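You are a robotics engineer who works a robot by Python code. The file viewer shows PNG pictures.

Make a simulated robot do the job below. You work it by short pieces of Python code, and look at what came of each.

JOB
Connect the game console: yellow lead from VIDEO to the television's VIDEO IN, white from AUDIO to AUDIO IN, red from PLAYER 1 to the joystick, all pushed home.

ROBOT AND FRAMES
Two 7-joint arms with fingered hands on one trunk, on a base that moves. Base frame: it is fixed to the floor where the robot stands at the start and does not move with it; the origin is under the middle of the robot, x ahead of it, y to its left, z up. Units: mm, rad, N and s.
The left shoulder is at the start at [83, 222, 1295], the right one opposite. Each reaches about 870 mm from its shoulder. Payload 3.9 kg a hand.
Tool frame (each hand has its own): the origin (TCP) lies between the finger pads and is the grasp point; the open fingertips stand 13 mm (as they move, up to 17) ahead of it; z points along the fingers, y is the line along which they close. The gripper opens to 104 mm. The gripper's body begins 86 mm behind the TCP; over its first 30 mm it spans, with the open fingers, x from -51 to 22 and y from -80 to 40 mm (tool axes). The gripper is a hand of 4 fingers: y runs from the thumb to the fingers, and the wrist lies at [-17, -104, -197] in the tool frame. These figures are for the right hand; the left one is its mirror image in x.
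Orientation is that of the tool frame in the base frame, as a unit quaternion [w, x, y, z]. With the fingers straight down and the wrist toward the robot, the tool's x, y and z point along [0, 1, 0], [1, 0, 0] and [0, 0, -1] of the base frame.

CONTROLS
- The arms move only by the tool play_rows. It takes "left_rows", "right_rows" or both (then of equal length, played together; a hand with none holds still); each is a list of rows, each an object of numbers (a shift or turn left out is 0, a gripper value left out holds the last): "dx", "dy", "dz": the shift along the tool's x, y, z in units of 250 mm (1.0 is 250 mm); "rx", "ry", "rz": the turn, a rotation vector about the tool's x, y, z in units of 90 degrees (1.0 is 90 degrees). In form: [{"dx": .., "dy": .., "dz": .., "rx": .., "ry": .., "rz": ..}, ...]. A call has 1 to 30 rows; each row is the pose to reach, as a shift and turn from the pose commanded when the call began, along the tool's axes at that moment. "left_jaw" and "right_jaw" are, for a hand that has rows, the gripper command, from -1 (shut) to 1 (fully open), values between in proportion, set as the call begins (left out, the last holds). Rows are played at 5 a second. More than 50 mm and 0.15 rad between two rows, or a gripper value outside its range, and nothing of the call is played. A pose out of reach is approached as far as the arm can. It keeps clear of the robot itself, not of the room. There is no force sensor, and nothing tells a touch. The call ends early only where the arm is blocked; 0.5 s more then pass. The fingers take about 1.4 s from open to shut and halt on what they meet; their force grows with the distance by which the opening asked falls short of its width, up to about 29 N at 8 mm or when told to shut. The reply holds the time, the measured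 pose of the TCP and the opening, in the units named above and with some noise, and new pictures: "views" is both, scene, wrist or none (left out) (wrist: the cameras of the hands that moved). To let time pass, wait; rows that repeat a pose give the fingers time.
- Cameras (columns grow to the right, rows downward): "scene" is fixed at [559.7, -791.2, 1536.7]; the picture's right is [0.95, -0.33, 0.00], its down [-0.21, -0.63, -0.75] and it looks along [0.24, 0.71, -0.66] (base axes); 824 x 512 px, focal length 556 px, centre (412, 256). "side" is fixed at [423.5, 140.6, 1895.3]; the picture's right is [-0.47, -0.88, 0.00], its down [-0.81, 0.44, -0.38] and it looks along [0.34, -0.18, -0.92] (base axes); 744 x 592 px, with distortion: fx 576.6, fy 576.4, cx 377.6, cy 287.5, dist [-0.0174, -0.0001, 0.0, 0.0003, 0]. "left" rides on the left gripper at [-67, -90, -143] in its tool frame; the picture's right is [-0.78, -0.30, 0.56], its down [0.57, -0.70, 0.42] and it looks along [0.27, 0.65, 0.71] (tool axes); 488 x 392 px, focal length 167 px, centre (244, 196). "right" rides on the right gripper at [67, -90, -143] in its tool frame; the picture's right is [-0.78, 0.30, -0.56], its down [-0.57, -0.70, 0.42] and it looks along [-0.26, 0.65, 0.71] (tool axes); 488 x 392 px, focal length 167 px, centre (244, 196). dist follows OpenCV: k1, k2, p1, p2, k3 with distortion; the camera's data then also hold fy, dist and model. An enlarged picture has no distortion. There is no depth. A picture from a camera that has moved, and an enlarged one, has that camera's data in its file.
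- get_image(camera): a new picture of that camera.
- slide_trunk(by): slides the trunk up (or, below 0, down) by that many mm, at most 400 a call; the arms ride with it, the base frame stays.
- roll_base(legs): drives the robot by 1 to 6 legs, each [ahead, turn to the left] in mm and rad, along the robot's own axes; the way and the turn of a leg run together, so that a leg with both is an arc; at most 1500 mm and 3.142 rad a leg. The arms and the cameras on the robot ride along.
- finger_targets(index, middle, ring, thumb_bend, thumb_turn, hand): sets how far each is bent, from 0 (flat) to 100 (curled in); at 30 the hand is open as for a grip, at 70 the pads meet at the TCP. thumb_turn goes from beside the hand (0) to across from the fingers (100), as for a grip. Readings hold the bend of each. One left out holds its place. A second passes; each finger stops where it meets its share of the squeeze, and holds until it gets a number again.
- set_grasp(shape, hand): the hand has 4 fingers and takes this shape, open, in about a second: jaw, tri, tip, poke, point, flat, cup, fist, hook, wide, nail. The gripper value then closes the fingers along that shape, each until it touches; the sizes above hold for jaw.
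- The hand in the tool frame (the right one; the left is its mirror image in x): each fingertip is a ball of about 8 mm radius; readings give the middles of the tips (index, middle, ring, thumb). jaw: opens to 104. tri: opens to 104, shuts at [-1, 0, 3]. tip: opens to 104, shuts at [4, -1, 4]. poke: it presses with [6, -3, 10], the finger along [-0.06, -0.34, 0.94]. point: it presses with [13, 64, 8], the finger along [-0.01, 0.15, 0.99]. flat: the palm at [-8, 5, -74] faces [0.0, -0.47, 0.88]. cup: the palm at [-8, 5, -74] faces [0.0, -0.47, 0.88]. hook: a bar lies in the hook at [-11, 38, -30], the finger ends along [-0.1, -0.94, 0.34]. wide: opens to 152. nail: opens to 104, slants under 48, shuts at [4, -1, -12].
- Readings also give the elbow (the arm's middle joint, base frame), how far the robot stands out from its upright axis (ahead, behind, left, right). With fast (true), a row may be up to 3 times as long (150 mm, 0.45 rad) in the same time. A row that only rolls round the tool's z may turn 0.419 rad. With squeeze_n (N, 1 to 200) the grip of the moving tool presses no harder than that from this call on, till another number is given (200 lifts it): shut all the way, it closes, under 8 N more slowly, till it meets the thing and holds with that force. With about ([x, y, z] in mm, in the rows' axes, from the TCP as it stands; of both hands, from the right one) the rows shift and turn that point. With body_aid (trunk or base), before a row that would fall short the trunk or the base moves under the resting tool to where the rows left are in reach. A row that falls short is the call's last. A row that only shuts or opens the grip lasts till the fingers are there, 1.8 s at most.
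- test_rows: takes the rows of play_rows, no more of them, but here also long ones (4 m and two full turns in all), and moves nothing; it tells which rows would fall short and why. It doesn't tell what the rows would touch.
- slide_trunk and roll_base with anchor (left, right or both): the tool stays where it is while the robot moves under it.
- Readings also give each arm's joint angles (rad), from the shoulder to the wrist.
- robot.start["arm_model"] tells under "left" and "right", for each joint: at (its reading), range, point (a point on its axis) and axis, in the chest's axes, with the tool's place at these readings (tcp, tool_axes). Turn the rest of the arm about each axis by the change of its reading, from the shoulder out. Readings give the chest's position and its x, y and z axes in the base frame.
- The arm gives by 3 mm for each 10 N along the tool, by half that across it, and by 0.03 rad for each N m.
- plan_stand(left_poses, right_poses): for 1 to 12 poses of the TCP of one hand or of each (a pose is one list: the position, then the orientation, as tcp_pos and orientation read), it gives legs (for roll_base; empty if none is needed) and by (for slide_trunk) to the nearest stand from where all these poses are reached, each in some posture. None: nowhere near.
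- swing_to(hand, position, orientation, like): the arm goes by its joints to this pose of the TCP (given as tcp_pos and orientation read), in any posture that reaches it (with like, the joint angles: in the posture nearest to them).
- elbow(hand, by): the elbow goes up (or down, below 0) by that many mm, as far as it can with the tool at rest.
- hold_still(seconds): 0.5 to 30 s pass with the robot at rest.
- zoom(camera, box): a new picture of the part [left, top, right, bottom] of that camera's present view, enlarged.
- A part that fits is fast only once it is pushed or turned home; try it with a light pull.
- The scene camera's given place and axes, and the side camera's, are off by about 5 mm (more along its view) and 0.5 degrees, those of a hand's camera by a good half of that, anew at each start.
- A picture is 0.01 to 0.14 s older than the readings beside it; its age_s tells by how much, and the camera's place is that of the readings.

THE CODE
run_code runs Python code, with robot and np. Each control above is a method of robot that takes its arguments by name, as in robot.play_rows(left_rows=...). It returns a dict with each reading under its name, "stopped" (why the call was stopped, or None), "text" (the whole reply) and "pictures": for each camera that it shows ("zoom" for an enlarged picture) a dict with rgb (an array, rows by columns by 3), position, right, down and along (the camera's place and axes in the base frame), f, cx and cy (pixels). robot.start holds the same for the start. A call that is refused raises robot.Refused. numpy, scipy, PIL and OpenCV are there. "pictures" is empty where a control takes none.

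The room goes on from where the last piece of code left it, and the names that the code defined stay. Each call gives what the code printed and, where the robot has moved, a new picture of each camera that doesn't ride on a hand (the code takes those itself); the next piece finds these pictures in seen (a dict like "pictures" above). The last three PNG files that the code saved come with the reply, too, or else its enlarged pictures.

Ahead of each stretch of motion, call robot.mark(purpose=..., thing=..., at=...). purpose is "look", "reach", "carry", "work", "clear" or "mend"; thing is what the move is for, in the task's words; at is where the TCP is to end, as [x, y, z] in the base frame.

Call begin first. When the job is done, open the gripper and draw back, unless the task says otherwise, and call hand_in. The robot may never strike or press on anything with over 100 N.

Request:
begin()

```text
The code runs in /workdir/runs/start0.
time: 0.0
left_tcp_pos: [525.6, 163.6, 1102.8]
left_orientation: [0.0, 0.707, 0.707, 0.0]
left_width: 103.9
left_shape: jaw
left_bend: [30.0, 30.0, 30.0, 30.0, 98.0]
left_fingertips: [[-12.4, 59.0, 3.4], [11.3, 60.4, 3.9], [35.5, 59.7, 0.3], [-0.3, -60.0, 0.8]]
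left_joint angles: [0.672, 1.159, -0.705, 2.351, 0.752, -1.485, 1.182]
left_elbow: [229.0, 461.3, 1220.9]
right_tcp_pos: [470.2, -302.8, 1064.1]
right_orientation: [0.0, 0.707, 0.708, 0.0]
right_width: 103.7
right_shape: jaw
right_bend: [30.0, 30.0, 30.0, 30.0, 98.0]
right_fingertips: [[12.3, 59.0, 3.3], [-11.2, 60.0, 3.5], [-35.3, 59.2, 0.7], [0.0, -59.5, 0.1]]
right_joint angles: [0.688, 1.981, -1.07, 2.51, 0.799, -0.712, 1.285]
right_elbow: [88.5, -498.4, 1393.7]
trunk travel left (down, up): [-744.0, 196.0]
robot x, y, heading: [-2.5, 1.6, 0.001]
stands out: [603.0, 235.0, 532.0, 573.0]
chest position: [0.7, -0.4, 1291.0]
chest axes: [[1.0, 0.0, -0.0001], [0.0, 1.0, 0.0], [0.0001, 0.0, 1.0]]
at 0 s; pictures: scene, side
```

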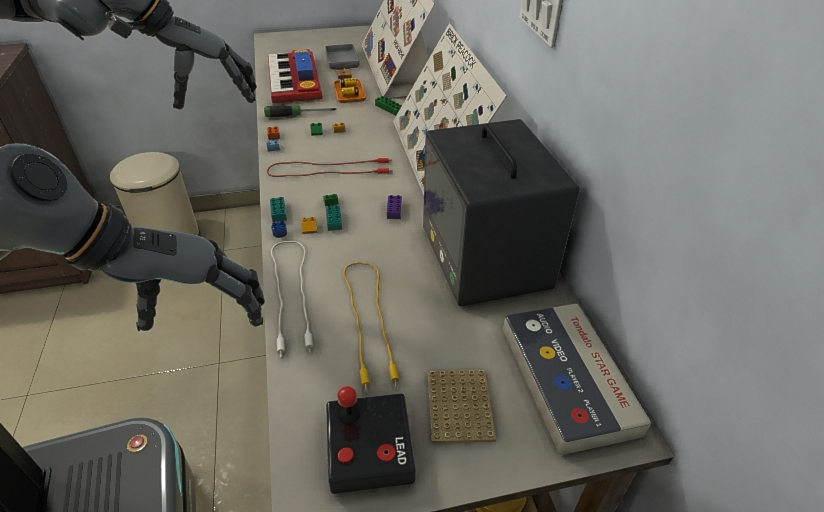

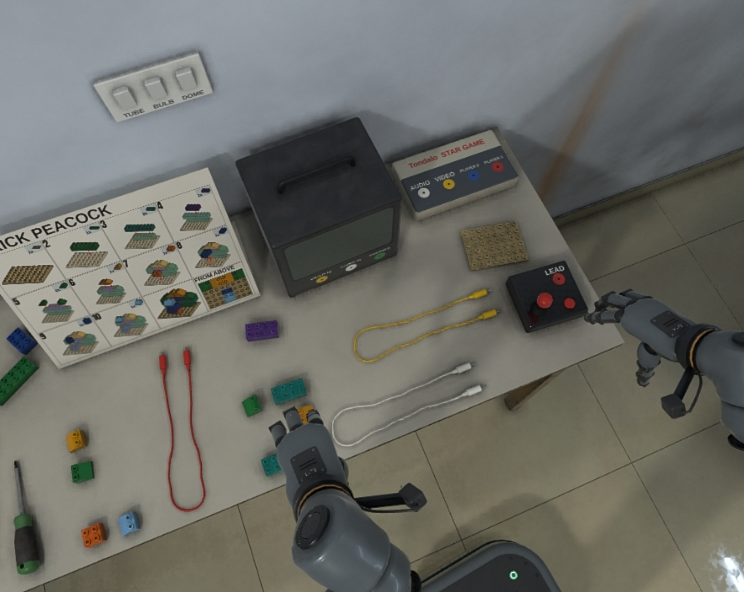

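```python
import numpy as np, json
from PIL import Image
print(robot.start.keys())
for k,v in robot.start.items():
    if k not in ('pictures','text'): print(k, v)
for c,p in robot.start['pictures'].items():
    print(c,{k:v for k,v in p.items() if k!='rgb'})
r=robot.zoom(camera='scene',box=[400,200,680,480])
print({k:v for k,v in r['pictures']['zoom'].items() if k!='rgb'})
r=robot.zoom(camera='side',box=[260,190,420,310])
r=robot.zoom(camera='side',box=[380,110,600,340])
```

```text
dict_keys(['stopped', 'text', 'time', 'left_tcp_pos', 'left_orientation', 'left_width', 'left_shape', 'left_bend', 'left_fingertips', 'left_joint angles', 'left_elbow', 'right_tcp_pos', 'right_orientation', 'right_width', 'right_shape', 'right_bend', 'right_fingertips', 'right_joint angles', 'right_elbow', 'trunk travel left (down, up)', 'robot x, y, heading', 'stands out', 'chest position', 'chest axes', 'pictures', 'arm_model'])
stopped None
time 0.0
left_tcp_pos [525.6, 163.6, 1102.8]
left_orientation [0.0, 0.707, 0.707, 0.0]
left_width 103.9
left_shape jaw
left_bend [30.0, 30.0, 30.0, 30.0, 98.0]
left_fingertips [[-12.4, 59.0, 3.4], [11.3, 60.4, 3.9], [35.5, 59.7, 0.3], [-0.3, -60.0, 0.8]]
left_joint angles [0.672, 1.159, -0.705, 2.351, 0.752, -1.485, 1.182]
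left_elbow [229.0, 461.3, 1220.9]
right_tcp_pos [470.2, -302.8, 1064.1]
right_orientation [0.0, 0.707, 0.708, 0.0]
right_width 103.7
right_shape jaw
right_bend [30.0, 30.0, 30.0, 30.0, 98.0]
right_fingertips [[12.3, 59.0, 3.3], [-11.2, 60.0, 3.5], [-35.3, 59.2, 0.7], [0.0, -59.5, 0.1]]
right_joint angles [0.688, 1.981, -1.07, 2.51, 0.799, -0.712, 1.285]
right_elbow [88.5, -498.4, 1393.7]
trunk travel left (down, up) [-744.0, 196.0]
robot x, y, heading [-2.5, 1.6, 0.001]
stands out [603.0, 235.0, 532.0, 573.0]
chest position [0.7, -0.4, 1291.0]
chest axes [[1.0, 0.0, -0.0001], [0.0, 1.0, 0.0], [0.0001, 0.0, 1.0]]
arm_model {'left': {'at': [0.6723, 1.15838, -0.70476, 2.35131, 0.75206, -1.48475, 1.18106], 'range': [[-1.15192, 2.96706], [-0.40143, 2.56563], [-2.56563, 2.56563], [0.03491, 2.51327], [-2.86234, 2.86234], [-2.00713, 2.00713], [-3.00197, 3.00197]], 'point': [[69.8, 153.6, 0.1], [82.6, 221.8, 4.3], [117.9, 297.6, -18.6], [227.2, 461.7, -73.4], [293.3, 370.6, -62.4], [420.8, 180.4, 8.8], [453.9, 180.4, -35.1]], 'axis': [[0.0, -0.9554, -0.2955], [0.7823, -0.184, 0.5952], [-0.4072, -0.8741, 0.2649], [-0.1476, -0.2232, -0.9635], [-0.354, 0.9216, -0.1593], [-0.7387, -0.38, -0.5568], [-0.6019, 0.0, 0.7985]], 'slides': [False, False, False, False, False, False, False], 'tcp': [525.3, 163.6, -187.7], 'tool_axes': [[0.0, 1.0, 0.0], [1.0, 0.0, 0.0002], [0.0002, 0.0, -1.0]]}, 'right': {'at': [0.68836, 1.9806, -1.06971, 2.50909, 0.80006, -0.71244, 1.28474], 'range': [[-1.15192, 2.96706], [-0.40143, 2.56563], [-2.56563, 2.56563], [0.03491, 2.51327], [-2.86234, 2.86234], [-2.00713, 2.00713], [-3.00197, 3.00197]], 'point': [[69.8, -153.5, 0.1], [82.9, -221.6, 4.6], [76.8, -301.8, 37.1], [90.3, -495.0, 103.3], [177.0, -447.7, 48.3], [363.9, -319.7, -30.4], [397.0, -319.7, -74.3]],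 'axis': [[0.0, -0.9553, 0.2956], [-0.7721, -0.1878, -0.6071], [-0.0697, -0.9246, 0.3746], [0.3738, 0.324, 0.8691], [0.603, 0.6271, -0.4931], [0.766, -0.2825, 0.5774], [0.6019, 0.0, -0.7985]], 'slides': [False, False, False, False, False, False, False], 'tcp': [468.4, -302.9, -227.0], 'tool_axes': [[0.0003, 1.0, 0.0002], [1.0, -0.0003, 0.0002], [0.0002, 0.0002, -1.0]]}}
scene {'position': array([ 559.7, -791.2, 1536.7]), 'right': array([ 0.9457, -0.325 ,  0.    ]), 'down': array([-0.215 , -0.6257, -0.7498]), 'along': array([ 0.2437,  0.7091, -0.6616]), 'f': 555.9, 'cx': 412.0, 'cy': 256.0, 'age_s': 0.129}
right {'position': array([ 379.7, -236.4, 1206.2]), 'right': array([ 0.296 , -0.7754,  0.5578]), 'down': array([-0.7011, -0.5729, -0.4244]), 'along': array([ 0.6487, -0.2655, -0.7132]), 'f': 167.3, 'cx': 244.0, 'cy': 196.0, 'age_s': 0.045}
left {'position': array([ 434.9,   97.4, 1245.6]), 'right': array([-0.2964, -0.775 , -0.5582]), 'down': array([-0.6998,  0.574 , -0.4252]), 'along': array([ 0.6499,  0.2647, -0.7125]), 'f': 167.3, 'cx': 244.0, 'cy': 196.0, 'age_s': 0.016}
side {'position': array([ 423.5,  140.6, 1895.3]), 'right': array([-0.4735, -0.8808,  0.    ]), 'down': array([-0.8139,  0.4375, -0.3823]), 'along': array([ 0.3368, -0.181 , -0.924 ]), 'f': 576.6, 'cx': 377.6, 'cy': 287.5, 'fy': 576.4, 'dist': array([-0.0174, -0.0001,  0.    ,  0.0003,  0.    ]), 'model': 'radial', 'age_s': 0.109}
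{'position': array([ 559.7, -791.2, 1536.7]), 'right': array([ 0.9457, -0.325 ,  0.    ]), 'down': array([-0.215 , -0.6257, -0.7498]), 'along': array([ 0.2437,  0.7091, -0.6616]), 'f': 1016.5, 'cx': 177.9, 'cy': 102.4, 'age_s': 0.129}
at 0 s; pictures: 002_zoom.png, 003_zoom.png, 004_zoom.png
```

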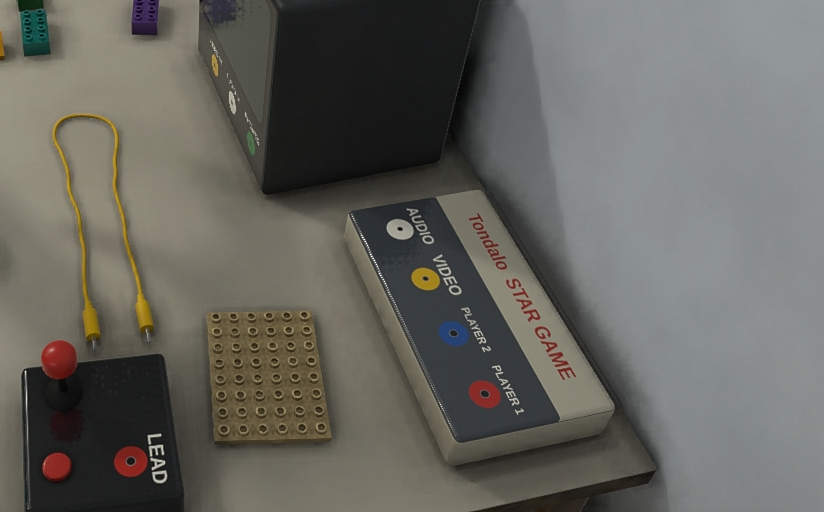

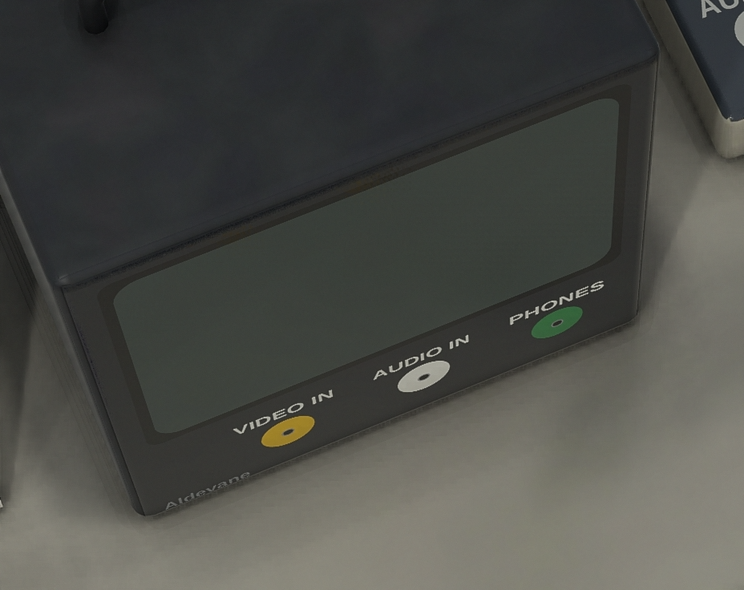

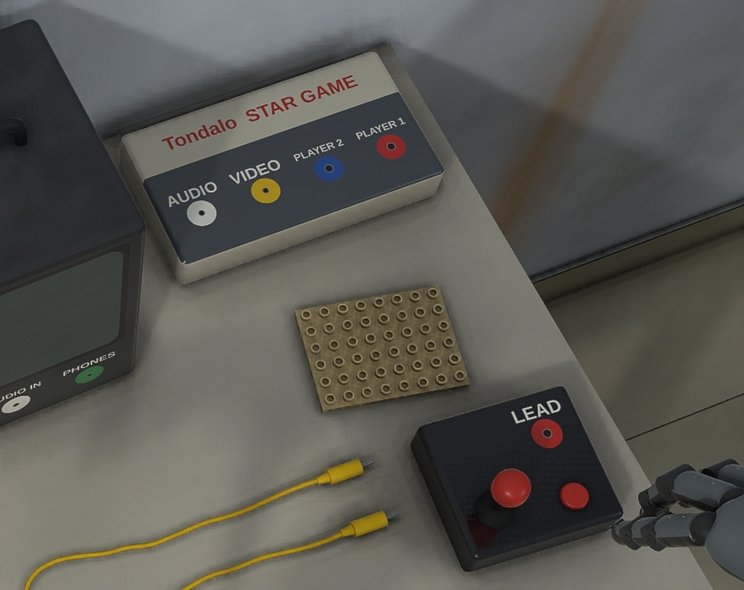

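```python
import cv2
from scipy.spatial.transform import Rotation as Rot
np.set_printoptions(precision=2,suppress=True,linewidth=160)
def ray(p,u,v):
    x=(u-p['cx'])/p['f']; y=(v-p['cy'])/p.get('fy',p['f'])
    if 'dist' in p:
        K=np.array([[p['f'],0,p['cx']],[0,p.get('fy',p['f']),p['cy']],[0,0,1]])
        x,y=cv2.undistortPoints(np.array([[[u,v]]],float),K,np.array(p['dist'],float))[0,0]
    d=x*np.array(p['right'])+y*np.array(p['down'])+np.array(p['along'])
    return np.array(p['position'],float),d/np.linalg.norm(d)
def proj(p,X):
    d=np.array(X,float)-p['position']
    z=d@p['along']; x=d@p['right']/z; y=d@p['down']/z
    if 'dist' in p:
        k1,k2,p1,p2,k3=p['dist']; r2=x*x+y*y; s=1+k1*r2+k2*r2**2+k3*r2**3
        x,y=x*s+2*p1*x*y+p2*(r2+2*x*x), y*s+p1*(r2+2*y*y)+2*p2*x*y
    return np.array([p['f']*x+p['cx'],p.get('fy',p['f'])*y+p['cy']])
def tri(rays):
    A=np.zeros((3,3));b=np.zeros(3)
    for o,d in rays:
        M=np.eye(3)-np.outer(d,d);A+=M;b+=M@o
    X=np.linalg.solve(A,b)
    return X,[round(float(np.linalg.norm(np.cross(X-o,d))),2) for o,d in rays]
def onz(p,u,v,z):
    o,d=ray(p,u,v); return o+d*(z-o[2])/d[2]
def save(p,name):
    Image.fromarray(p['rgb'] if isinstance(p,dict) else p).save(name)
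def Z(cam,box):
    return robot.zoom(camera=cam,box=[int(b) for b in box])['pictures']['zoom']
S0=robot.start['pictures']
za=Z('scene',[260,310,420,410]); zb=Z('side',[420,280,540,410]); zc=Z('scene',[340,135,420,195])
for z in (za,zb,zc): print({k:v for k,v in z.items() if k!='rgb'},z['rgb'].shape)
```

```text
{'position': array([ 559.7, -791.2, 1536.7]), 'right': array([ 0.95, -0.33,  0.  ]), 'down': array([-0.21, -0.63, -0.75]), 'along': array([ 0.24,  0.71, -0.66]), 'f': 2846.2, 'cx': 780.6, 'cy': -276.5, 'age_s': 0.129} (512, 824, 3)
{'position': array([ 423.5,  140.6, 1895.3]), 'right': array([-0.47, -0.88,  0.  ]), 'down': array([-0.81,  0.44, -0.38]), 'along': array([ 0.34, -0.18, -0.92]), 'f': 2611.4, 'cx': -92.5, 'cy': 33.9, 'age_s': 0.109} (590, 744, 3)
{'position': array([ 559.7, -791.2, 1536.7]), 'right': array([ 0.95, -0.33,  0.  ]), 'down': array([-0.21, -0.63, -0.75]), 'along': array([ 0.24,  0.71, -0.66]), 'f': 4743.6, 'cx': 685.1, 'cy': 1032.5, 'age_s': 0.129} (512, 824, 3)
at 0 s; pictures: 005_zoom.png, 006_zoom.png, 007_zoom.png
```

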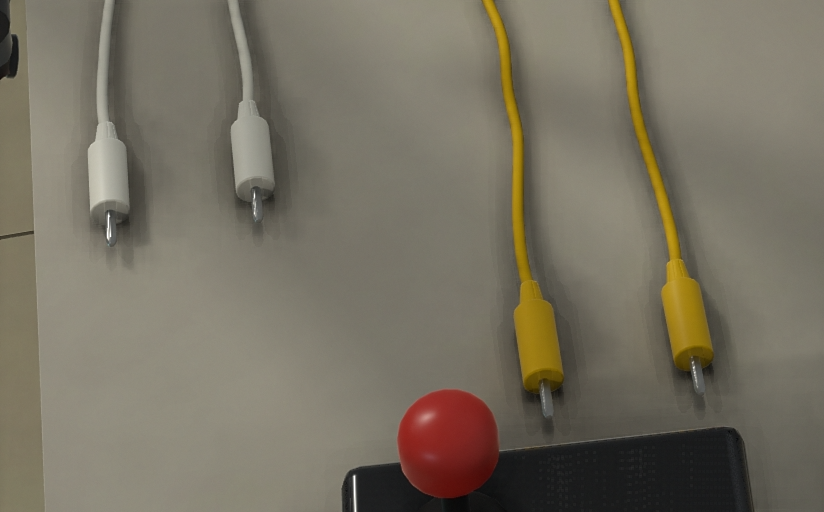

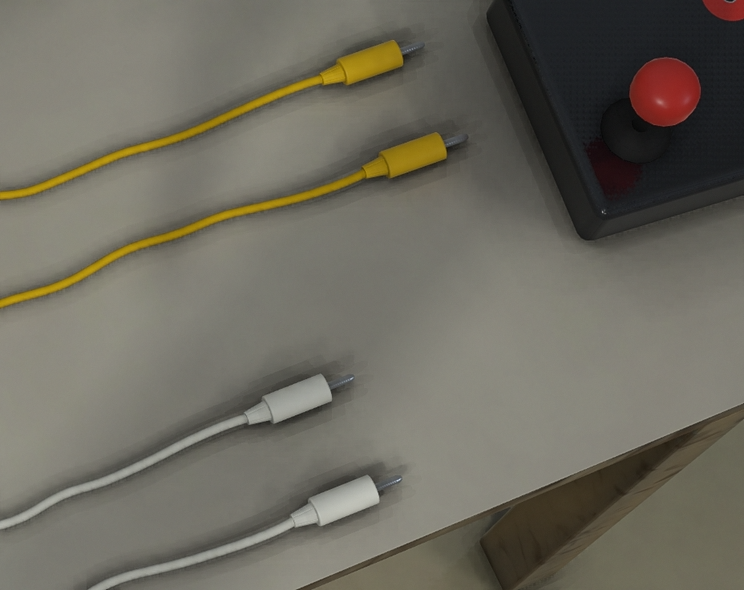

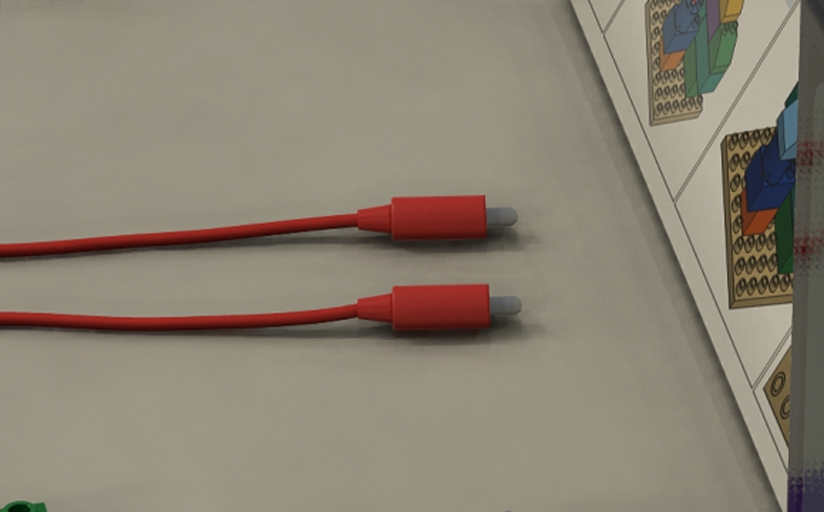

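```python
zd=Z('side',[120,320,240,415]); ze=Z('scene',[400,215,500,300]); zf=Z('side',[300,235,400,305])
```

```text
at 0 s; pictures: 008_zoom.png, 009_zoom.png, 010_zoom.png
```

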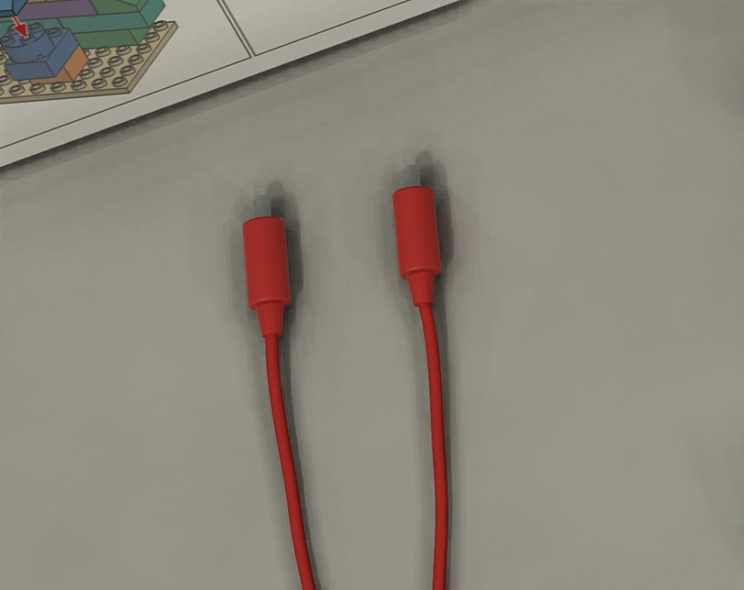

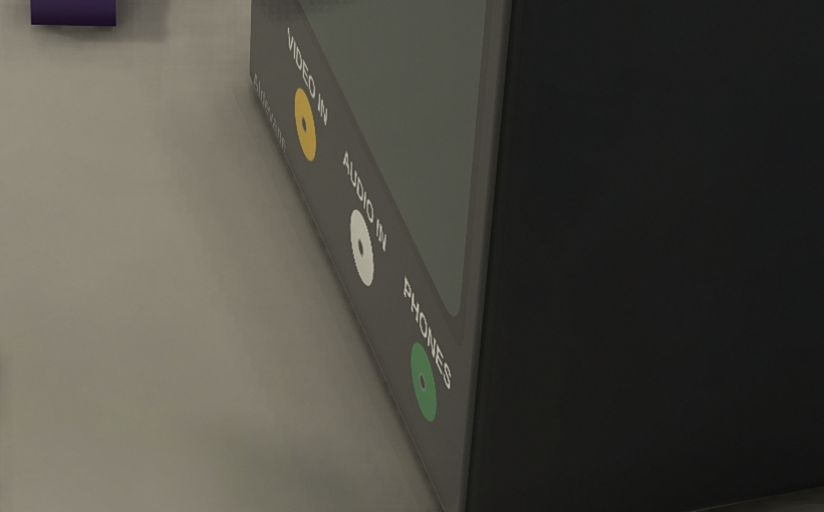

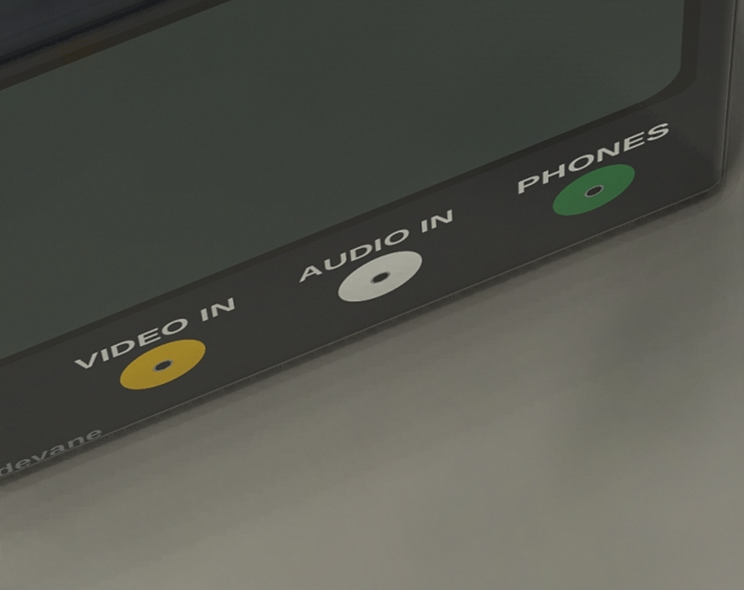

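```python
zg=Z('scene',[490,300,670,460]); zh=Z('side',[390,125,530,225]); zi=Z('scene',[310,380,440,500])
```

```text
at 0 s; pictures: 011_zoom.png, 012_zoom.png, 013_zoom.png
```

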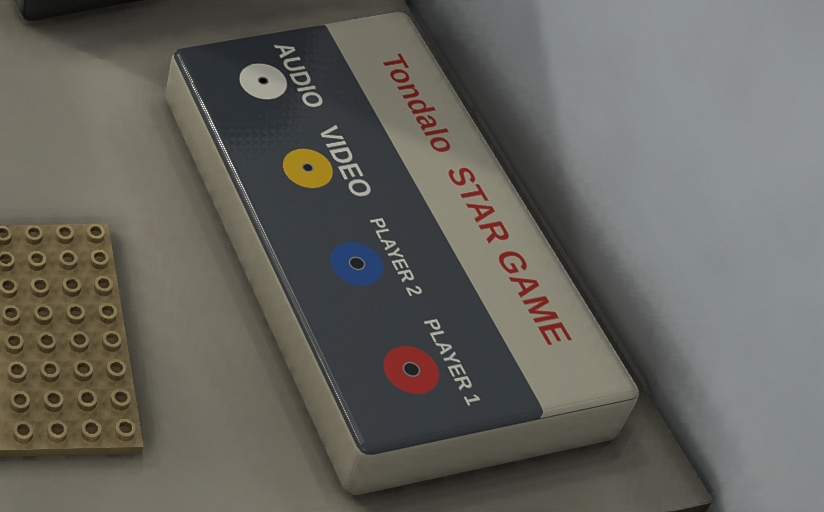

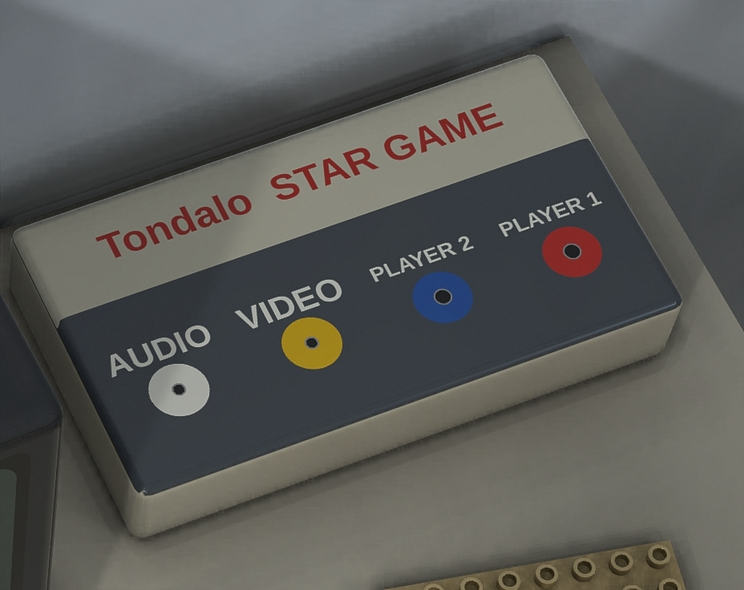

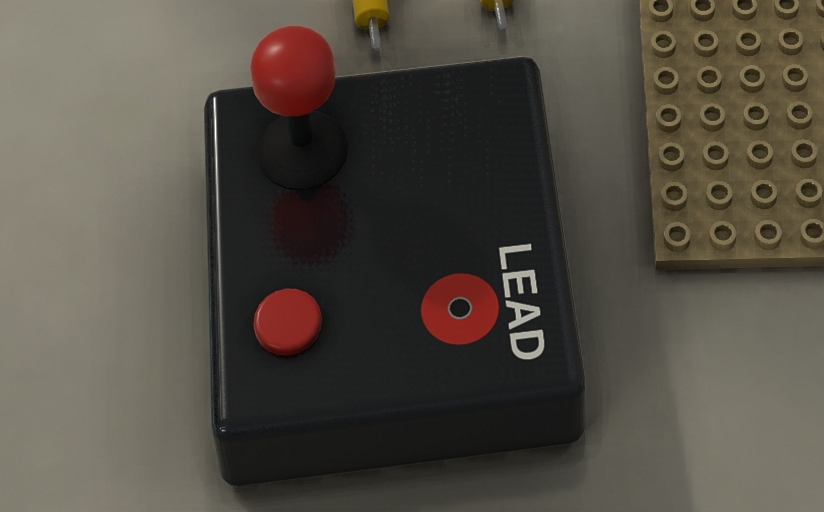

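```python
zj=Z('side',[490,245,610,340])
save(zj,'a.png')
save(S0['left'],'b.png');save(S0['right'],'c.png')
```

```text
at 0 s; pictures: a.png, b.png, c.png
```

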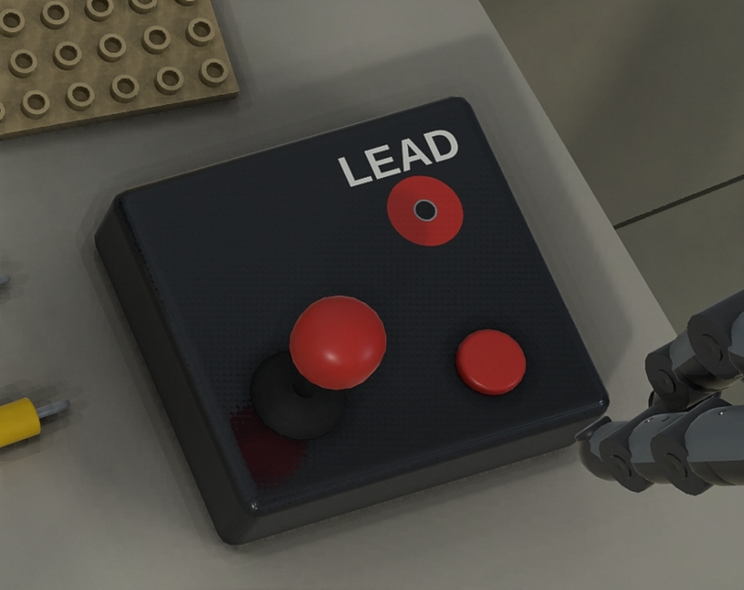

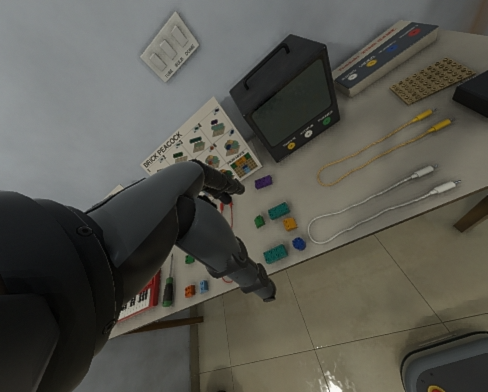

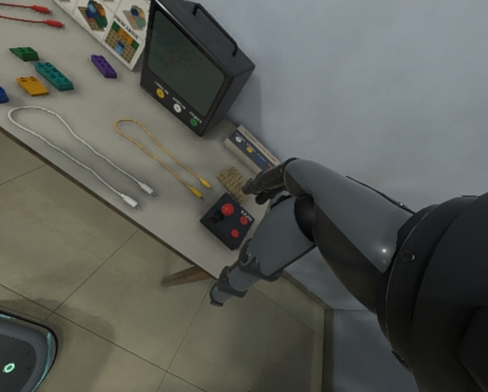

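```python
obs={
'tvV':[(ze,304.5,124),(zf,162.5,365.5)],
'tvA':[(ze,361.5,247),(zf,379.5,277)],
'tvP':[(ze,422.5,381),(zf,594,190.5)],
'cA':[(zg,262.5,80.5),(zh,178.5,389)],
'cV':[(zg,307.5,167.5),(zh,311.5,342.5)],
'cP2':[(zg,357,263),(zh,442.5,296.5)],
'cP1':[(zg,411.5,369.5),(zh,572,251)],
'joy':[(zi,460,307.5),(zj,425.5,210)],
'ball':[(zi,293,71),(zj,338,342)],
'btn':[(zi,288,320),(zj,491,361)],
'Yfar_tip':[(za,700,394),(zb,424,45)],
'Yfar_tail':[(za,674.5,260),(zb,322,79)],
'Ynear_tip':[(za,548,417),(zb,467,138)],
'Ynear_tail':[(za,528,282),(zb,365,172.5)],
'Wfar_tip':[(za,258.5,221),(zb,354,377.5)],
'Wfar_tail':[(za,248,101),(zb,247,418)],
'Wnear_tip':[(za,111,245),(zb,401,479)],
'Wnear_tail':[(za,105,123),(zb,293,520)],
'RL_tip':[(zc,518,216),(zd,261.5,195)],
'RL_tail':[(zc,358,220),(zd,272,336)],
'RR_tip':[(zc,522,305),(zd,411.5,164)],
'RR_tail':[(zc,358,309),(zd,424,305)],
'plate_stud':[(zi,677,234),(zj,213,69)],
}
P={}
for k,v in obs.items():
    P[k],e=tri([ray(*o) for o in v]); print(k,P[k],e)
for n in ['Yfar','Ynear','Wfar','Wnear','RL','RR']:
    d=P[n+'_tip']-P[n+'_tail']; print(n,np.linalg.norm(d),d/np.linalg.norm(d),np.degrees(np.arctan2(d[1],d[0])))
```

```text
tvV [883.03  21.57 821.56] [0.81, 0.81]
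tvA [878.7  -42.67 821.16] [0.86, 0.86]
tvP [ 873.92 -107.1   821.08] [0.92, 0.92]
cA [ 960.92 -261.63  823.82] [1.31, 1.31]
cV [ 954.61 -320.9   823.38] [1.21, 1.21]
cP2 [ 948.3  -380.1   823.09] [1.14, 1.14]
cP1 [ 941.92 -439.52  822.59] [1.21, 1.21]
joy [ 656.41 -402.56  822.14] [0.99, 0.99]
ball [ 622.48 -329.28  869.02] [0.9, 0.9]
btn [ 602.37 -389.62  823.9 ] [1.04, 1.04]
Yfar_tip [ 709.   -281.71  788.94] [0.96, 0.96]
Yfar_tail [ 716.39 -230.99  791.32] [0.79, 0.79]
Ynear_tip [ 661.62 -274.41  788.81] [0.9, 0.9]
Ynear_tail [ 668.88 -224.2   791.53] [0.83, 0.83]
Wfar_tip [ 591.31 -170.23  790.39] [0.88, 0.88]
Wfar_tail [ 597.75 -119.47  792.66] [0.69, 0.69]
Wnear_tip [ 543.75 -164.32  790.38] [1.05, 1.05]
Wnear_tail [ 550.18 -113.77  793.15] [1.12, 1.12]
RL_tip [906.22 366.44 792.68] [0.8, 0.8]
RL_tail [860.92 379.56 792.68] [0.7, 0.7]
RR_tip [892.97 320.17 792.79] [0.89, 0.89]
RR_tail [847.65 333.52 792.63] [0.63, 0.63]
plate_stud [ 740.44 -384.09  791.83] [1.48, 1.48]
Yfar 51.3178916792347 [-0.14 -0.99 -0.05] -98.29144416965693
Ynear 50.800327333993906 [-0.14 -0.99 -0.05] -98.22766118904163
Wfar 51.21492056056894 [-0.13 -0.99 -0.04] -97.23827536137645
Wnear 51.02685605827302 [-0.13 -0.99 -0.05] -97.24803910274957
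RL 47.16104799616109 [ 0.96 -0.28  0.  ] -16.144401360858705
RR 47.24086211688212 [ 0.96 -0.28  0.  ] -16.41536651527401
at 0 s; pictures: none, as the robot has not moved
```

```python
z1=Z('scene',[150,10,290,120]); z2=Z('scene',[110,220,290,345]); z3=Z('left',[170,140,330,320])
```

```text
at 0 s; pictures: 015_zoom.png, 016_zoom.png, 017_zoom.png
```

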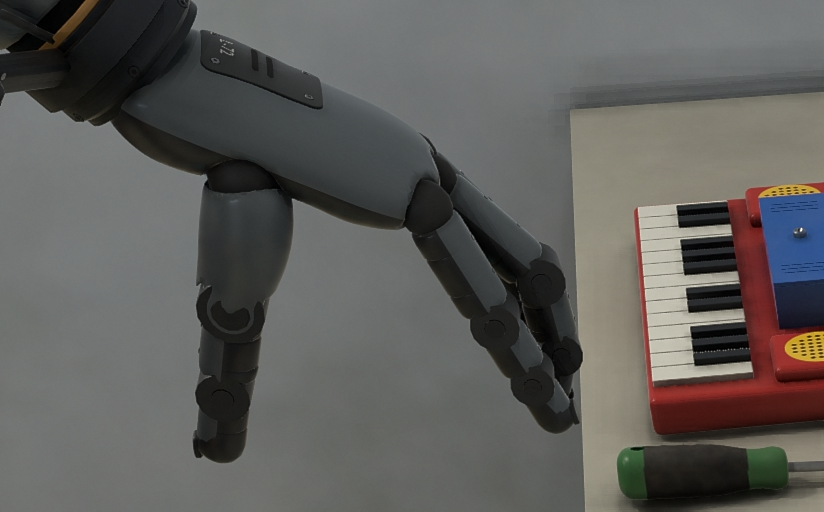

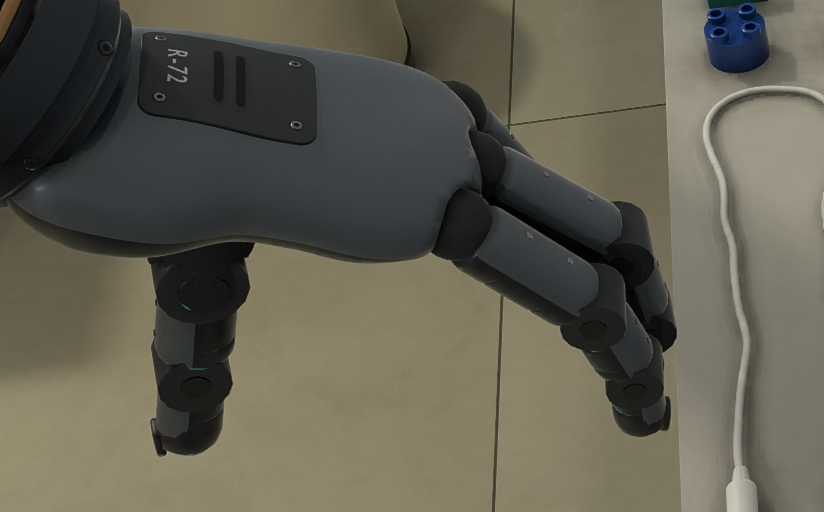

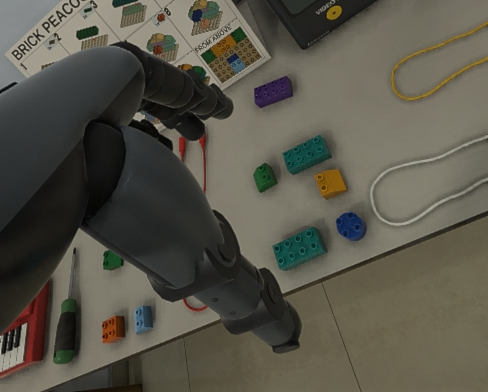

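```python
sc,sd=S0['scene'],S0['side']
def T2(a,b): return tri([ray(sc,*a),ray(sd,*b)])
print('TV top front right',T2((470,205),(401,203)))
print('TV top front left',T2((425,133),(274,251)))
print('TV top back right',T2((580,188),(358,117)))
print('TV top back left',T2((521,119),(236,159)))
print('TV bottom front right',T2((460,305),(397,260)))
print('handle',T2((515,168),(352,160)))
print('base button',T2((137,443),(513,575)))
zt=785
for nm,pt in dict(edge1=(254,34),edge2=(262,250),edge3=(272,510),backright=(674,458),rightedge=(450,510)).items(): print(nm,onz(sc,*pt,zt))
for nm,pt in dict(frontright=(623,342),edge=(430,426),edge2=(50,583),backright=(497,122),poster_r=(259,295),poster_l=(60,367)).items(): print(nm,onz(sd,*pt,zt))
for nm,pt in dict(purple=(262,330),green=(252,404),teal=(288,391),teal2=(272,464),yel=(308,413),yel2=(77,440),green2=(82,471),orange=(93,535),lblue=(128,523),redU=(189,511),yelU=(355,347),whiU=(333,428)).items(): print(nm,onz(sd,*pt,zt+ (2 if nm.endswith('U') else 20)))
print('blue',onz(sc,279,228,zt+20))
print('poster top',T2((507,95),(208,168)))
print('leg',onz(sd,508,405,0), 'leg top', onz(sd,560,372,700))
print('console corners',[onz(zh,*p,823) for p in [(14,232),(543,55),(681,303),(141,495)]])
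print('joy corners',[onz(zj,*p,822) for p in [(120,195),(465,97),(609,405),(253,510)]])
z1=Z('scene',[0,380,220,512]); z2=Z('side',[400,480,600,592])
```

```text
TV top front right (array([ 873.72, -146.2 , 1012.6 ]), [5.23, 5.23])
TV top front left (array([ 887.9 ,   91.28, 1015.39]), [1.18, 1.18])
TV top back right (array([1067.31, -163.54, 1016.43]), [0.14, 0.14])
TV top back left (array([1084.15,   76.22, 1020.32]), [1.66, 1.66])
TV bottom front right (array([ 871.21, -144.39,  782.76]), [5.48, 5.48])
handle (array([ 974.99, -103.76, 1037.13]), [1.17, 1.17])
base button (array([215.5 , -63.78, 527.61]), [16.4, 16.4])
edge1 [ 685.83 1390.95  785.  ]
edge2 [549.16 133.09 785.  ]
edge3 [ 490.3  -413.14  785.  ]
backright [1051.65 -526.78  785.  ]
rightedge [ 716.98 -491.03  785.  ]
frontright [ 489.97 -455.42  785.  ]
edge [530.54 -29.75 785.  ]
edge2 [608.56 686.58 785.  ]
backright [1068.32 -527.23  785.  ]
poster_r [929.88 147.81 785.  ]
poster_l [976.12 558.67 785.  ]
purple [849.17 172.72 805.  ]
green [723.29 249.24 805.  ]
teal [713.63 178.69 805.  ]
teal2 [605.61 261.01 805.  ]
yel [657.95 163.14 805.  ]
yel2 [815.24 563.32 805.  ]
green2 [757.28 571.86 805.  ]
orange [643.84 587.61 805.  ]
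lblue [633.7  526.62 805.  ]
redU [604.64 428.78 787.  ]
yelU [735.61  24.08 787.  ]
whiU [613.99 134.06 787.  ]
blue [592.86 168.68 805.  ]
poster top (array([1073.71,  128.21, 1046.58]), [1.15, 1.15])
leg [ 543.43 -410.09    0.  ] leg top [ 505.44 -342.17  700.  ]
console corners [array([1061.12, -239.86,  823.  ]), array([1032.78, -482.78,  823.  ]), array([ 900.34, -465.43,  823.  ]), array([ 927.13, -224.26,  823.  ])]
joy corners [array([ 709.46, -317.25,  822.  ]), array([ 684.96, -437.94,  822.  ]), array([ 573.4 , -415.03,  822.  ]), array([ 597.98, -294.4 ,  822.  ])]
at 0 s; pictures: 018_zoom.png, 019_zoom.png
```

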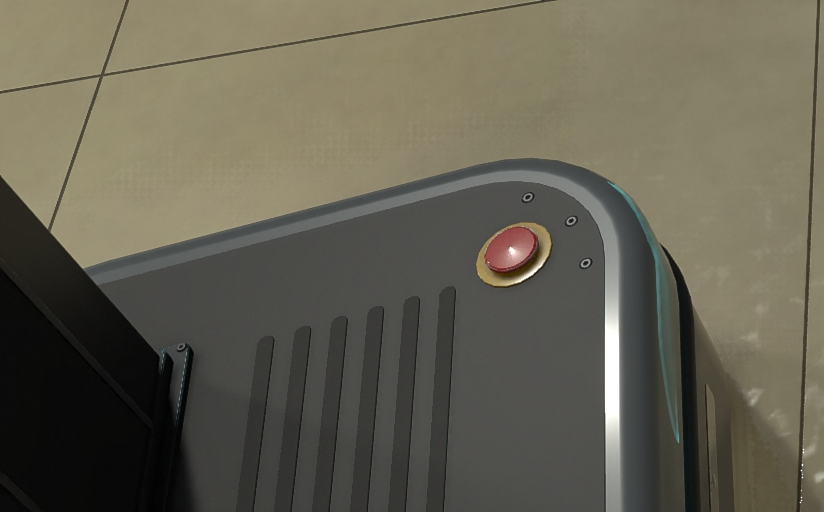

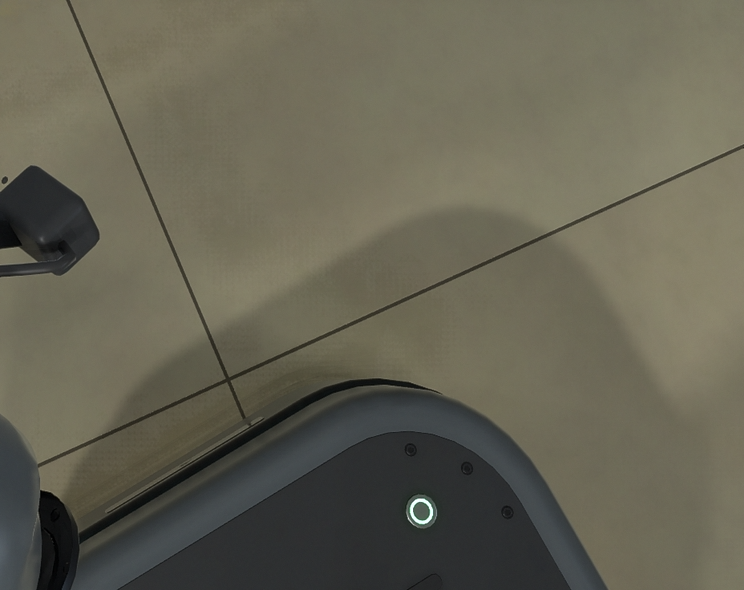

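```python
for zz in (300,350,400):
    print(zz,onz(sc,188,480,zz),onz(sc,100,426,zz),onz(sc,48,472,zz),onz(sd,470,557,zz),onz(sd,553,575,zz))
AM=robot.start['arm_model']
def rv(v): return Rot.from_rotvec(v).as_matrix()
def rodr(a,t):
    K=np.array([[0,-a[2],a[1]],[a[2],0,-a[0]],[-a[1],a[0],0]]); return np.eye(3)+np.sin(t)*K+(1-np.cos(t))*K@K
for h in AM:
    m=AM[h]; m['_ax']=np.array([np.array(a)/np.linalg.norm(a) for a in m['axis']]); m['_pt']=np.array(m['point']); m['_rg']=np.array(m['range'])
def fk(h,q):
    m=AM[h]; R=np.eye(3); t=np.zeros(3); pts=[];axs=[]
    for i in range(7):
        a=R@m['_ax'][i]; p=R@m['_pt'][i]+t; pts.append(p); axs.append(a)
        Q=rodr(a,q[i]-m['at'][i]); R=Q@R; t=Q@(t-p)+p
    return R@np.array(m['tcp'])+t, R@np.array(m['tool_axes']).T, np.array(pts), np.array(axs)
def ik(h,p,R,q0,iters=120,center=0.05):
    m=AM[h]; q=np.array(q0,float); lo,hi=m['_rg'][:,0]+0.03,m['_rg'][:,1]-0.03
    mid=(lo+hi)/2; sp=(hi-lo)/2
    for it in range(iters):
        pp,RR,pts,axs=fk(h,q)
        e=np.r_[(p-pp)/300,Rot.from_matrix(R@RR.T).as_rotvec()]
        J=np.r_[np.cross(axs,pp-pts).T/300,axs.T]
        Ji=J.T@np.linalg.inv(J@J.T+1e-3*np.eye(6))
        g=-((q-mid)/sp)**5*center*(it<iters-15)
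        dq=Ji@e+(np.eye(7)-Ji@J)@g
        n=np.abs(dq).max()
        if n>0.25: dq*=0.25/n
        q=np.clip(q+dq,lo,hi)
        if n<1e-4: break
    pp,RR,pts,axs=fk(h,q)
    return q,np.linalg.norm(p-pp),np.linalg.norm(Rot.from_matrix(R@RR.T).as_rotvec()),pts
def q2R(q): return Rot.from_quat([q[1],q[2],q[3],q[0]]).as_matrix()
def R2q(R):
    x,y,z,w=Rot.from_matrix(R).as_quat(); return [float(w),float(x),float(y),float(z)]
def Rz(d): return rv([0,0,np.radians(d)])
def unit(v): v=np.array(v,float); return v/np.linalg.norm(v)
def toolR(h,a,y,phi,side='index'):
    # a: plug axis (pin dir) in base; y: pinch axis in base; phi: angle between plug axis and tool z
    a=unit(a); y=np.array(y,float); y=unit(y-a*(a@y))
    s=(1 if h=='right' else -1)*(1 if side=='index' else -1)
    ph=np.radians(phi); at=np.array([s*np.sin(ph),0,np.cos(ph)]); yt=np.array([0,1.,0])
    return np.c_[a,y,np.cross(a,y)]@np.c_[at,yt,np.cross(at,yt)].T
def hd(d): return np.array([np.cos(np.radians(d)),np.sin(np.radians(d)),0])
def solve(h,p,R,base,q0):
    bx,by,bh,cz=base; B=Rz(bh); c=np.array([bx,by,cz])
    q,e1,e2,pts=ik(h,B.T@(p-c),B.T@R,q0)
    return q,e1,e2,pts@B.T+c
phi=50
DN=np.array([0,0,-1.])
base=(300,-100,-15,1291)
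q=robot.start['left_joint angles']
seq=[('pickYfar',np.array([713,-255,793.]),toolR('left',hd(-98),hd(-8),phi)),
]
for yaw in (0,-30,-45,-60,-90):
    seq.append(('cV yaw%d'%yaw,P['cV']+[0,0,16],toolR('left',DN,hd(yaw),phi)))
seq+= [('pickYnear',np.array([665,-248,793.]),toolR('left',hd(-98),hd(-8),phi)),
('tvV',P['tvV']-[16,0,0],toolR('left',hd(-4),hd(86),phi)),
('pickWnear',np.array([547,-140,793.]),toolR('left',hd(-98),hd(-8),phi)),
('tvA',P['tvA']-[16,0,0],toolR('left',hd(-4),hd(86),phi)),
('pickRR',np.array([870,327,793.]),toolR('left',hd(-16),hd(74),phi)),
]
for nm,p,R in seq:
    q,e1,e2,pts=solve('left',p,R,base,q)
    print(nm,q,round(e1,1),round(e2,2),'elbow',pts[3].round(),'wrist',pts[5].round(),'cam',(p+R@[-67,-90,-143]).round())
```

```text
300 [272.25 -36.74 300.  ] [ 69.92 180.73 300.  ] [-36.08  89.71 300.  ] [247.83 -28.92 300.  ] [ 114.14 -189.55  300.  ]
350 [283.87 -67.24 350.  ] [ 89.73 141.44 350.  ] [-11.99  54.09 350.  ] [253.34 -23.61 350.  ] [ 123.83 -179.2   350.  ]
400 [295.49 -97.75 400.  ] [109.53 102.14 400.  ] [ 12.1   18.48 400.  ] [258.85 -18.29 400.  ] [ 133.53 -168.86  400.  ]
pickYfar [-0.04  0.4  -0.95  1.66 -0.38 -0.5   1.68] 0.0 0.0 elbow [ 452.  183. 1014.] wrist [ 629. -103.  933.] cam [ 630. -202.  946.]
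cV yaw0 [ 1.45 -0.29 -2.42  0.5   1.57 -1.45  1.28] 113.0 0.09 elbow [ 621. -121. 1209.] wrist [ 807. -376. 1051.] cam [ 865. -474.  880.]
cV yaw-30 [ 1.36 -0.3  -2.54  0.5   1.39 -1.04  1.15] 40.4 0.18 elbow [ 616. -112. 1184.] wrist [ 789. -361. 1004.] cam [ 800. -408.  880.]
cV yaw-45 [ 1.13 -0.25 -2.17  0.34  0.62 -0.89  0.97] 0.3 0.0 elbow [ 606.  -90. 1142.] wrist [ 782. -346.  979.] cam [ 783. -365.  880.]
cV yaw-60 [ 1.    0.06 -1.63  0.76 -0.06 -0.85  0.82] 0.0 0.0 elbow [ 650.  -15. 1128.] wrist [ 781. -300.  979.] cam [ 777. -319.  880.]
cV yaw-90 [ 0.91  0.33 -1.5   0.95 -0.4  -0.34  0.69] 0.0 0.0 elbow [ 670.   62. 1123.] wrist [ 815. -216.  979.] cam [ 802. -231.  880.]
pickYnear [-0.2   0.37 -0.93  1.73 -0.5  -0.5   1.65] 0.0 0.0 elbow [ 402.  188. 1015.] wrist [581. -96. 933.] cam [ 582. -195.  946.]
tvV [-0.12 -0.06 -0.31  1.48 -1.02 -1.28  2.52] 0.0 0.0 elbow [ 413.   74. 1002.] wrist [721. -73. 961.] cam [820. -65. 974.]
pickWnear [-0.68  0.57 -0.8   1.92 -1.03 -0.22  1.99] 0.0 0.0 elbow [ 287.  262. 1089.] wrist [463.  12. 933.] cam [464. -87. 946.]
tvA [-0.03 -0.11 -0.41  1.37 -1.04 -1.38  2.61] 0.0 0.0 elbow [ 433.   51. 1004.] wrist [ 717. -137.  961.] cam [ 816. -130.  974.]
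pickRR [-0.29  0.2   0.26  1.5  -0.46 -0.57  1.91] 0.0 0.0 elbow [ 384.  175. 1014.] wrist [707. 265. 933.] cam [806. 252. 946.]
at 0 s; pictures: none, as the robot has not moved
```

```python
def evalbase(base,phi=50,yaws=(-60,-75)):
    print('BASE',base)
    q=robot.start['left_joint angles']
    seq=[('pickYfar',np.array([713,-255,793.]),toolR('left',hd(-98),hd(-8),phi))]
    for yaw in yaws:
        seq.append(('cV yaw%d'%yaw,P['cV']+[0,0,16],toolR('left',DN,hd(yaw),phi)))
    seq+= [('pickYnear',np.array([665,-248,793.]),toolR('left',hd(-98),hd(-8),phi)),
    ('tvV',P['tvV']-[16,0,0],toolR('left',hd(-4),hd(86),phi)),
    ('pickWnear',np.array([547,-140,793.]),toolR('left',hd(-98),hd(-8),phi)),
    ('tvA',P['tvA']-[16,0,0],toolR('left',hd(-4),hd(86),phi)),
    ('pickRL',np.array([883,373,793.]),toolR('left',hd(-16),hd(74),phi)),
    ('joy',P['joy']+[0,0,16],toolR('left',DN,hd(-90),phi)),
    ('cP1',P['cP1']+[0,0,16],toolR('left',DN,hd(-90),phi))]
    for nm,p,R in seq:
        q,e1,e2,pts=solve('left',p,R,base,q)
        print('  %-12s'%nm,q,round(e1,1),round(e2,2),'elbow',pts[3].round(),'wrist',pts[5].round(),'cam',(p+R@[-67,-90,-143]).round())
for b in [(300,-53,-20,1291),(300,-53,-20,1220),(320,-80,-28,1250)]: evalbase(b)
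z1=Z('left',[380,150,488,260]); z2=Z('right',[100,200,260,330]); z3=Z('scene',[430,440,700,512])
```

```text
BASE (300, -53, -20, 1291)
  pickYfar     [-0.03  0.32 -0.92  1.6  -0.47 -0.54  1.77] 0.0 0.0 elbow [ 472.  196. 1009.] wrist [ 629. -103.  933.] cam [ 630. -202.  946.]
  cV yaw-60    [ 0.96 -0.04 -1.49  0.56 -0.12 -0.82  0.77] 0.0 0.0 elbow [ 635.  -19. 1121.] wrist [ 781. -300.  979.] cam [ 777. -319.  880.]
  cV yaw-75    [ 0.89  0.16 -1.41  0.8  -0.27 -0.64  0.65] 0.0 0.0 elbow [ 659.   35. 1110.] wrist [ 793. -256.  979.] cam [ 784. -273.  880.]
  pickYnear    [-0.21  0.27 -0.9   1.67 -0.59 -0.53  1.72] 0.0 0.0 elbow [ 418.  198. 1009.] wrist [581. -96. 933.] cam [ 582. -195.  946.]
  tvV          [-0.11 -0.08 -0.31  1.46 -1.04 -1.35  2.58] 0.0 0.0 elbow [ 429.  102. 1002.] wrist [721. -73. 961.] cam [820. -65. 974.]
  pickWnear    [-0.63  0.52 -0.87  1.88 -1.12 -0.35  2.12] 0.0 0.0 elbow [ 325.  293. 1074.] wrist [463.  12. 933.] cam [464. -87. 946.]
  tvA          [ 0.   -0.14 -0.39  1.32 -1.05 -1.45  2.67] 0.0 0.0 elbow [ 451.   75. 1006.] wrist [ 717. -137.  961.] cam [ 816. -130.  974.]
  pickRL       [-0.32  0.2   0.35  1.5  -0.43 -0.55  1.91] 0.0 0.0 elbow [ 398.  218. 1016.] wrist [720. 311. 933.] cam [819. 298. 946.]
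  joy          [-0.77 -0.37 -0.46  1.43 -2.83  0.18  0.79] 210.4 0.33 elbow [ 259.   59. 1073.] wrist [ 447. -164.  887.] cam [ 504. -313.  879.]
  cP1          [ 1.05 -0.27  0.42  0.14 -2.83  0.07  1.95] 40.1 0.62 elbow [ 637.  -57. 1162.] wrist [ 819. -316. 1020.] cam [ 789. -350.  879.]
BASE (300, -53, -20, 1220)
  pickYfar     [ 0.02  0.43 -0.97  1.86 -0.34 -0.76  1.74] 0.0 0.0 elbow [499. 217. 948.] wrist [ 629. -103.  933.] cam [ 630. -202.  946.]
  cV yaw-60    [ 1.01  0.15 -1.4   0.95 -0.04 -1.02  0.62] 0.0 0.0 elbow [ 675.   18. 1068.] wrist [ 781. -300.  979.] cam [ 777. -319.  880.]
  cV yaw-75    [ 0.93  0.3  -1.35  1.12 -0.11 -0.81  0.46] 0.0 0.0 elbow [ 686.   64. 1060.] wrist [ 793. -256.  979.] cam [ 784. -273.  880.]
  pickYnear    [-0.18  0.35 -0.95  1.93 -0.46 -0.75  1.63] 0.0 0.0 elbow [433. 216. 942.] wrist [581. -96. 933.] cam [ 582. -195.  946.]
  tvV          [-0.11 -0.09 -0.33  1.68 -1.02 -1.48  2.41] 0.0 0.0 elbow [427. 102. 931.] wrist [721. -73. 961.] cam [820. -65. 974.]
  pickWnear    [-0.56  0.7  -1.01  2.16 -0.93 -0.59  2.  ] 0.0 0.0 elbow [ 359.  328. 1018.] wrist [463.  12. 933.] cam [464. -87. 946.]
  tvA          [-0.01 -0.14 -0.42  1.54 -1.05 -1.57  2.5 ] 0.0 0.0 elbow [447.  74. 935.] wrist [ 717. -137.  961.] cam [ 816. -130.  974.]
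  pickRL       [-0.38  0.24  0.35  1.75 -0.27 -0.75  1.79] 0.0 0.0 elbow [383. 234. 953.] wrist [720. 311. 933.] cam [819. 298. 946.]
  joy          [-1.12 -0.37 -0.78  1.66 -2.83  0.3   0.72] 223.6 0.36 elbow [ 198.   53. 1066.] wrist [ 383. -193.  910.] cam [ 504. -313.  879.]
  cP1          [ 1.22 -0.06 -1.11  0.42 -2.69  0.35  2.83] 0.0 0.0 elbow [ 660.  -54. 1120.] wrist [ 802. -335.  978.] cam [ 789. -350.  879.]
BASE (320, -80, -28, 1250)
  pickYfar     [-0.22  0.5  -0.85  1.9  -0.51 -0.64  1.83] 0.0 0.0 elbow [499. 212. 989.] wrist [ 629. -103.  933.] cam [ 630. -202.  946.]
  cV yaw-60    [ 0.78  0.4  -1.28  1.23 -0.2  -1.13  0.65] 0.0 0.0 elbow [ 712.   28. 1065.] wrist [ 781. -300.  979.] cam [ 777. -319.  880.]
  cV yaw-75    [ 0.72  0.53 -1.25  1.36 -0.25 -0.88  0.51] 0.0 0.0 elbow [ 717.   71. 1064.] wrist [ 793. -256.  979.] cam [ 784. -273.  880.]
  pickYnear    [-0.4   0.41 -0.84  1.95 -0.64 -0.61  1.77] 0.0 0.0 elbow [439. 213. 992.] wrist [581. -96. 933.] cam [ 582. -195.  946.]
  tvV          [-0.32 -0.06 -0.22  1.78 -1.02 -1.39  2.47] 0.0 0.0 elbow [419.  91. 967.] wrist [721. -73. 961.] cam [820. -65. 974.]
  pickWnear    [-0.7   0.79 -0.92  2.07 -1.3  -0.54  2.48] 0.0 0.0 elbow [ 417.  317. 1083.] wrist [463.  12. 933.] cam [464. -87. 946.]
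  tvA          [-0.21 -0.1  -0.32  1.67 -1.07 -1.49  2.54] 0.0 0.0 elbow [440.  65. 964.] wrist [ 717. -137.  961.] cam [ 816. -130.  974.]
  pickRL       [-0.52  0.18  0.52  1.69 -0.21 -0.59  1.76] 0.0 0.0 elbow [399. 197. 994.] wrist [720. 311. 933.] cam [819. 298. 946.]
  joy          [-1.06 -0.37 -0.64  1.71 -2.83  0.23  0.81] 175.8 0.31 elbow [ 244.   42. 1083.] wrist [ 426. -202.  918.] cam [ 504. -313.  879.]
  cP1          [ 0.92  0.3  -0.99  1.01 -2.83  0.59  2.97] 27.9 0.14 elbow [ 723.  -18. 1096.] wrist [ 796. -338.  988.] cam [ 789. -350.  879.]
at 0 s; pictures: 020_zoom.png, 021_zoom.png, 022_zoom.png
```

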